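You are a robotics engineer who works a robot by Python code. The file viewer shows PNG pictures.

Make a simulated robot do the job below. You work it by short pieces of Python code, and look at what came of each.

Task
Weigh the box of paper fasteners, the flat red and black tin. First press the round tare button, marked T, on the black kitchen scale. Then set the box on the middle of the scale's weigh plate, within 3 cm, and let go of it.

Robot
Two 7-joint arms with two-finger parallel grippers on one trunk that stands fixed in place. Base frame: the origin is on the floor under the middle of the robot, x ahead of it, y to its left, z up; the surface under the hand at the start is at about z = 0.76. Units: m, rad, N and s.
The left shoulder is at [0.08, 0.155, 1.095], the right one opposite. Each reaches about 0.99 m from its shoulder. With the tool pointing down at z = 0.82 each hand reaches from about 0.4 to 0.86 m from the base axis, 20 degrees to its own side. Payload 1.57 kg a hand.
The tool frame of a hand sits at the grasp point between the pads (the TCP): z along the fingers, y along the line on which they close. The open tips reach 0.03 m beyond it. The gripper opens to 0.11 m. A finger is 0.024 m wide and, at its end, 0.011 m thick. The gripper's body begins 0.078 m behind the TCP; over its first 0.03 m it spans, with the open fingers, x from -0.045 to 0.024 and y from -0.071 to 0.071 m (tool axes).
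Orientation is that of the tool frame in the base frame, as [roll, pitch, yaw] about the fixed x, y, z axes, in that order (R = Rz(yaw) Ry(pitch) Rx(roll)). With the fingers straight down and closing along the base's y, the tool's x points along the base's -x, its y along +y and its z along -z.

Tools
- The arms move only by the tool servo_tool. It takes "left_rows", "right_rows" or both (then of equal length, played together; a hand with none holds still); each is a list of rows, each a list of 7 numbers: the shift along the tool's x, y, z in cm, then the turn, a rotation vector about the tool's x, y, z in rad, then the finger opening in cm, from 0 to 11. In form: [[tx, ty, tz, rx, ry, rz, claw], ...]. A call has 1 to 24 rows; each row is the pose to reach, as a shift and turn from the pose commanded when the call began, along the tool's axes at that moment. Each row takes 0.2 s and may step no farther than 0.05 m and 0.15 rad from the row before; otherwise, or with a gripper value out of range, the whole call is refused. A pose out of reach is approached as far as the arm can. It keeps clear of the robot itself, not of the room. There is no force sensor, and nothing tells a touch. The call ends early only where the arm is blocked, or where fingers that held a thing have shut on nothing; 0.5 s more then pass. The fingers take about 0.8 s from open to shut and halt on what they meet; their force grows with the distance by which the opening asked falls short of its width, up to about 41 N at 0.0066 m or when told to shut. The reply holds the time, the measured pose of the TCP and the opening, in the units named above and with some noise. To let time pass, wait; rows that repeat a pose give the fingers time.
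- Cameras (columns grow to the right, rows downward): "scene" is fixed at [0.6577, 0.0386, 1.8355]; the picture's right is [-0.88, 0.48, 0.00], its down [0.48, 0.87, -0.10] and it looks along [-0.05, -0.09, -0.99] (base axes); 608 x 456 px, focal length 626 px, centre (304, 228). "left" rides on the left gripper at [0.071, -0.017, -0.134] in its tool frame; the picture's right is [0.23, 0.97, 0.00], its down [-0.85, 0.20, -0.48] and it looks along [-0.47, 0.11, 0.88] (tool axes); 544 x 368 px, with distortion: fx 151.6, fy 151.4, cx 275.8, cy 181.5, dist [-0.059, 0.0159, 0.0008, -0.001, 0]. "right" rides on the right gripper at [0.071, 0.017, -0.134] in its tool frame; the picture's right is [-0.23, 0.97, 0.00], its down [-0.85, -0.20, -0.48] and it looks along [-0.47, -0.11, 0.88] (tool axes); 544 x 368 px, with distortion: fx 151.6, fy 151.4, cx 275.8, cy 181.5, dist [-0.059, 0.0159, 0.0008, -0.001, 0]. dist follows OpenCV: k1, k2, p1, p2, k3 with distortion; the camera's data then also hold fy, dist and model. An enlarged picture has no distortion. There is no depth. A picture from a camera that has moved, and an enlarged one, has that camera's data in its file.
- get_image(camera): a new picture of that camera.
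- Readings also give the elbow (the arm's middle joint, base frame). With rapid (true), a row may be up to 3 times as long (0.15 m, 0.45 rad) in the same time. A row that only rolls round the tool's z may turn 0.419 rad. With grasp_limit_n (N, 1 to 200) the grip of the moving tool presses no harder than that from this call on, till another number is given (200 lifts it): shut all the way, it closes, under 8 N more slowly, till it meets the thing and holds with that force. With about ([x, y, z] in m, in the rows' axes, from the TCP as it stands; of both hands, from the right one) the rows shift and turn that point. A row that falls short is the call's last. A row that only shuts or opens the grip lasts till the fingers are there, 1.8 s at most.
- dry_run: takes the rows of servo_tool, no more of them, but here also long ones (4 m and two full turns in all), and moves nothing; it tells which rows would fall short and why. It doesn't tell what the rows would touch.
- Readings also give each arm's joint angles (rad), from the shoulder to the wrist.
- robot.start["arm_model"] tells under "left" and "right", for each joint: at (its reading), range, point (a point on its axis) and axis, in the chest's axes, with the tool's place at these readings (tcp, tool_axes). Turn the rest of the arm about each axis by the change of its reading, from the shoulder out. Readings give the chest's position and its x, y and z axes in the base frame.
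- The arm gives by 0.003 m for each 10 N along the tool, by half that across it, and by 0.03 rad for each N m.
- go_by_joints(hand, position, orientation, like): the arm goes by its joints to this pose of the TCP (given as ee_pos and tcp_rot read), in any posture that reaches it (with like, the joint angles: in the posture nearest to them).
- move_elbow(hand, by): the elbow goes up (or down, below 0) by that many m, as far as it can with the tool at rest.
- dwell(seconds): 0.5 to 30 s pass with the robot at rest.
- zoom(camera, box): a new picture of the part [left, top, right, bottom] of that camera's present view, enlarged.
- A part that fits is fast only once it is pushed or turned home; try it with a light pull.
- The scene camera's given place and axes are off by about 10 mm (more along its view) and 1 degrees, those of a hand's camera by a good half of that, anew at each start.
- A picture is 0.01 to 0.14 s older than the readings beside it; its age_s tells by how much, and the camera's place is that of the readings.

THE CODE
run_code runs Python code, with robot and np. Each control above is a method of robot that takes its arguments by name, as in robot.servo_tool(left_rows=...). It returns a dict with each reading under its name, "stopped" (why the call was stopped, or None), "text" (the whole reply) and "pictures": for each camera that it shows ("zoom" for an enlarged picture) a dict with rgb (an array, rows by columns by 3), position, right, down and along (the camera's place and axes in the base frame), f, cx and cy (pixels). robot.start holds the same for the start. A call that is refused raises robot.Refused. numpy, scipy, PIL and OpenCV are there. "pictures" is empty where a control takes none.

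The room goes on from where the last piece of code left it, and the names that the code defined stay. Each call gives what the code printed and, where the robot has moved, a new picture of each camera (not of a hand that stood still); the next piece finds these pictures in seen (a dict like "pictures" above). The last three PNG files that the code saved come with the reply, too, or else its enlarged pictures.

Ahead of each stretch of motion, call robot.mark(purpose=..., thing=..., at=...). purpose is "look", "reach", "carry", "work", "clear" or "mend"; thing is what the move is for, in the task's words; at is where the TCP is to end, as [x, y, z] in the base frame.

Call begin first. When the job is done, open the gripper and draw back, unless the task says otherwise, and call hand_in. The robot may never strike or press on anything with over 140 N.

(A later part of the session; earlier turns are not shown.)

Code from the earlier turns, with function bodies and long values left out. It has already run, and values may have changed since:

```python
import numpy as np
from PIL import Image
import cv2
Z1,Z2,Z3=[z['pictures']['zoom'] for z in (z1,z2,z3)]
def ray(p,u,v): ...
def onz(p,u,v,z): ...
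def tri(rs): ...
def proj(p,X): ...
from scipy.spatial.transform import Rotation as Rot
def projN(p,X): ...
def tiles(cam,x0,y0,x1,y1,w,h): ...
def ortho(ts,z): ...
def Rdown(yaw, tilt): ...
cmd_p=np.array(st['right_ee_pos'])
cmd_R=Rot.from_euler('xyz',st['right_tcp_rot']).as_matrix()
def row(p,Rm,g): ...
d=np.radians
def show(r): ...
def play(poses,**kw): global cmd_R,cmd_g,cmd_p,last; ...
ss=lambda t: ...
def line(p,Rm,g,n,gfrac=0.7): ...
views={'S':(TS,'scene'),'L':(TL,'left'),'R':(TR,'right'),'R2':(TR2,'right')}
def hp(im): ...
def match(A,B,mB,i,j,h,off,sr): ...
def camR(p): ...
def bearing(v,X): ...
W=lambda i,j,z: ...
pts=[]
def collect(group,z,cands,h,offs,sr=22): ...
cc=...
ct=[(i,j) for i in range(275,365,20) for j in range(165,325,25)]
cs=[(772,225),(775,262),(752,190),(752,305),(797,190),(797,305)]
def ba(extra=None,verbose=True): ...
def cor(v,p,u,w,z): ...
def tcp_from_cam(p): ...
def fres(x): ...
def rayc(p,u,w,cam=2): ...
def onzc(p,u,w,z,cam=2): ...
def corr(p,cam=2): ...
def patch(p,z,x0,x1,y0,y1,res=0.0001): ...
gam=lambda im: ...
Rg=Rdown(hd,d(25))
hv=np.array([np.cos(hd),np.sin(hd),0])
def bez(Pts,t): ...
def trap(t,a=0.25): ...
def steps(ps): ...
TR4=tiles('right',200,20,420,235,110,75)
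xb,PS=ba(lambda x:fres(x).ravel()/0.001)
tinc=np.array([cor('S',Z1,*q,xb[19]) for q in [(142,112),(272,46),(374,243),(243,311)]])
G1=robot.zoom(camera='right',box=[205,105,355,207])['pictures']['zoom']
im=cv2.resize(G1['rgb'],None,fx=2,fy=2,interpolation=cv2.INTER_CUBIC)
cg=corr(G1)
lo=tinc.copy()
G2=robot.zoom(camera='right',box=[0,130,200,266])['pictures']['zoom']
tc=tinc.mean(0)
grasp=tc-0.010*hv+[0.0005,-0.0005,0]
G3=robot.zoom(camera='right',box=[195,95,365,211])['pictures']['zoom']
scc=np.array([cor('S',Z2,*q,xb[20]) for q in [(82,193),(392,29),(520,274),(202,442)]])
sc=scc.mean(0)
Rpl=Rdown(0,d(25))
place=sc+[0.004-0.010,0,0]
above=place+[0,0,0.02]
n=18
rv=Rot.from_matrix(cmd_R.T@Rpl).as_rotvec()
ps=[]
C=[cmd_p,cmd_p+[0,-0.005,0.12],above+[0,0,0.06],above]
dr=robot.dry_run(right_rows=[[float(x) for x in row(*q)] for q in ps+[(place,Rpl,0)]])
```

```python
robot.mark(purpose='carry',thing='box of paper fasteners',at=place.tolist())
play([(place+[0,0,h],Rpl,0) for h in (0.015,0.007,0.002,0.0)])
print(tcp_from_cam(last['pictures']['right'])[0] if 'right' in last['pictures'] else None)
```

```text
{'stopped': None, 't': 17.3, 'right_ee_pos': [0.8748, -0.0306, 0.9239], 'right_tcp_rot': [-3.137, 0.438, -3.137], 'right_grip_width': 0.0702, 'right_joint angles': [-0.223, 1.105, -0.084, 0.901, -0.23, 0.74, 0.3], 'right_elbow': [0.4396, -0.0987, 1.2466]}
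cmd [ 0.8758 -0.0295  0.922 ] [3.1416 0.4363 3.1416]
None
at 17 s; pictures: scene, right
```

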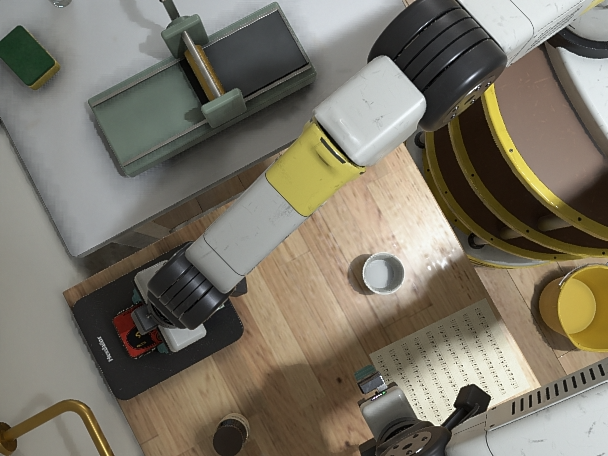

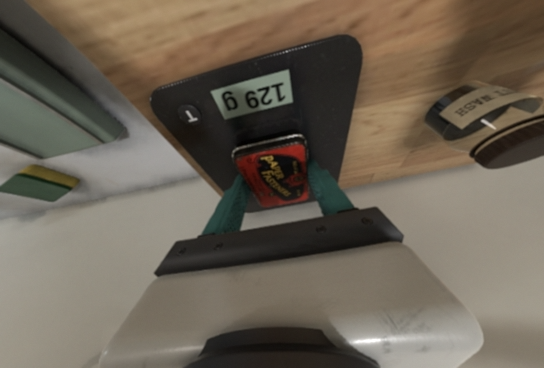

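```python
end=np.array([0.74,-0.10,1.04])
robot.mark(purpose='clear',thing='box of paper fasteners',at=end.tolist())
C=[place,place-0.08*Rpl[:,2],place-0.12*Rpl[:,2],end]
n=9
ps=[(place,Rpl,10)]+[(bez(C,trap(i/n,0.3)),Rpl,10) for i in range(1,n+1)]
print(steps(ps))
play(ps)
E=robot.zoom(camera='scene',box=[60,225,260,410])['pictures']['zoom']
```

```text
(np.float64(0.03477157174663942), 0.0)
{'stopped': None, 't': 20.8, 'right_ee_pos': [0.7404, -0.1014, 1.0404], 'right_tcp_rot': [-3.137, 0.438, -3.139], 'right_grip_width': 0.0996, 'right_joint angles': [-0.225, 0.567, -0.117, 1.569, -0.255, 0.6, 0.281], 'right_elbow': [0.3191, -0.1541, 1.4101]}
cmd [ 0.74 -0.1   1.04] [3.1416 0.4363 3.1416]
at 21 s; pictures: scene, right, 124_zoom.png
```

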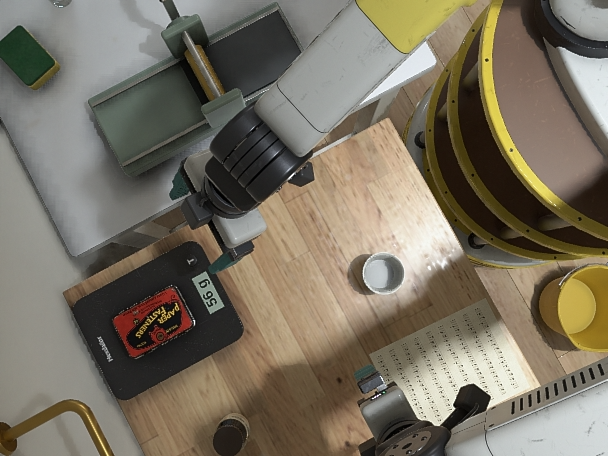

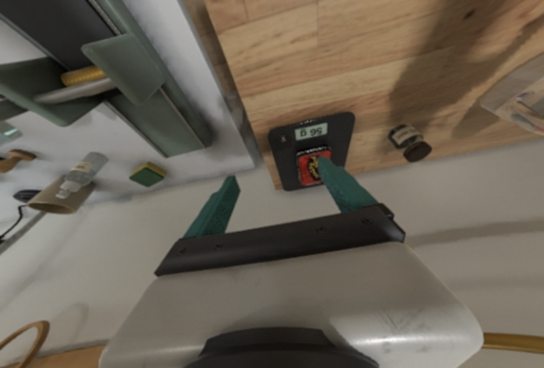

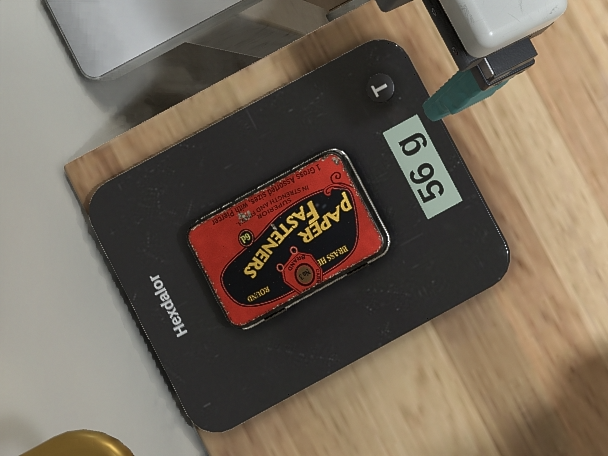

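```python
tf=np.array([cor('S',E,*q,xb[20]+xb[19]-xb[18]) for q in [(182,229),(336,148),(390,251),(236,332)]]).mean(0)
print(tf,sc,np.linalg.norm((tf-sc)[:2]))
```

```text
[ 0.8852 -0.0284  0.9109] [ 0.8818 -0.0295  0.8878] 0.003517693581198536
at 21 s; pictures: none, as the robot has not moved
```

Request:
hand_in()

```text
Handed in.
```

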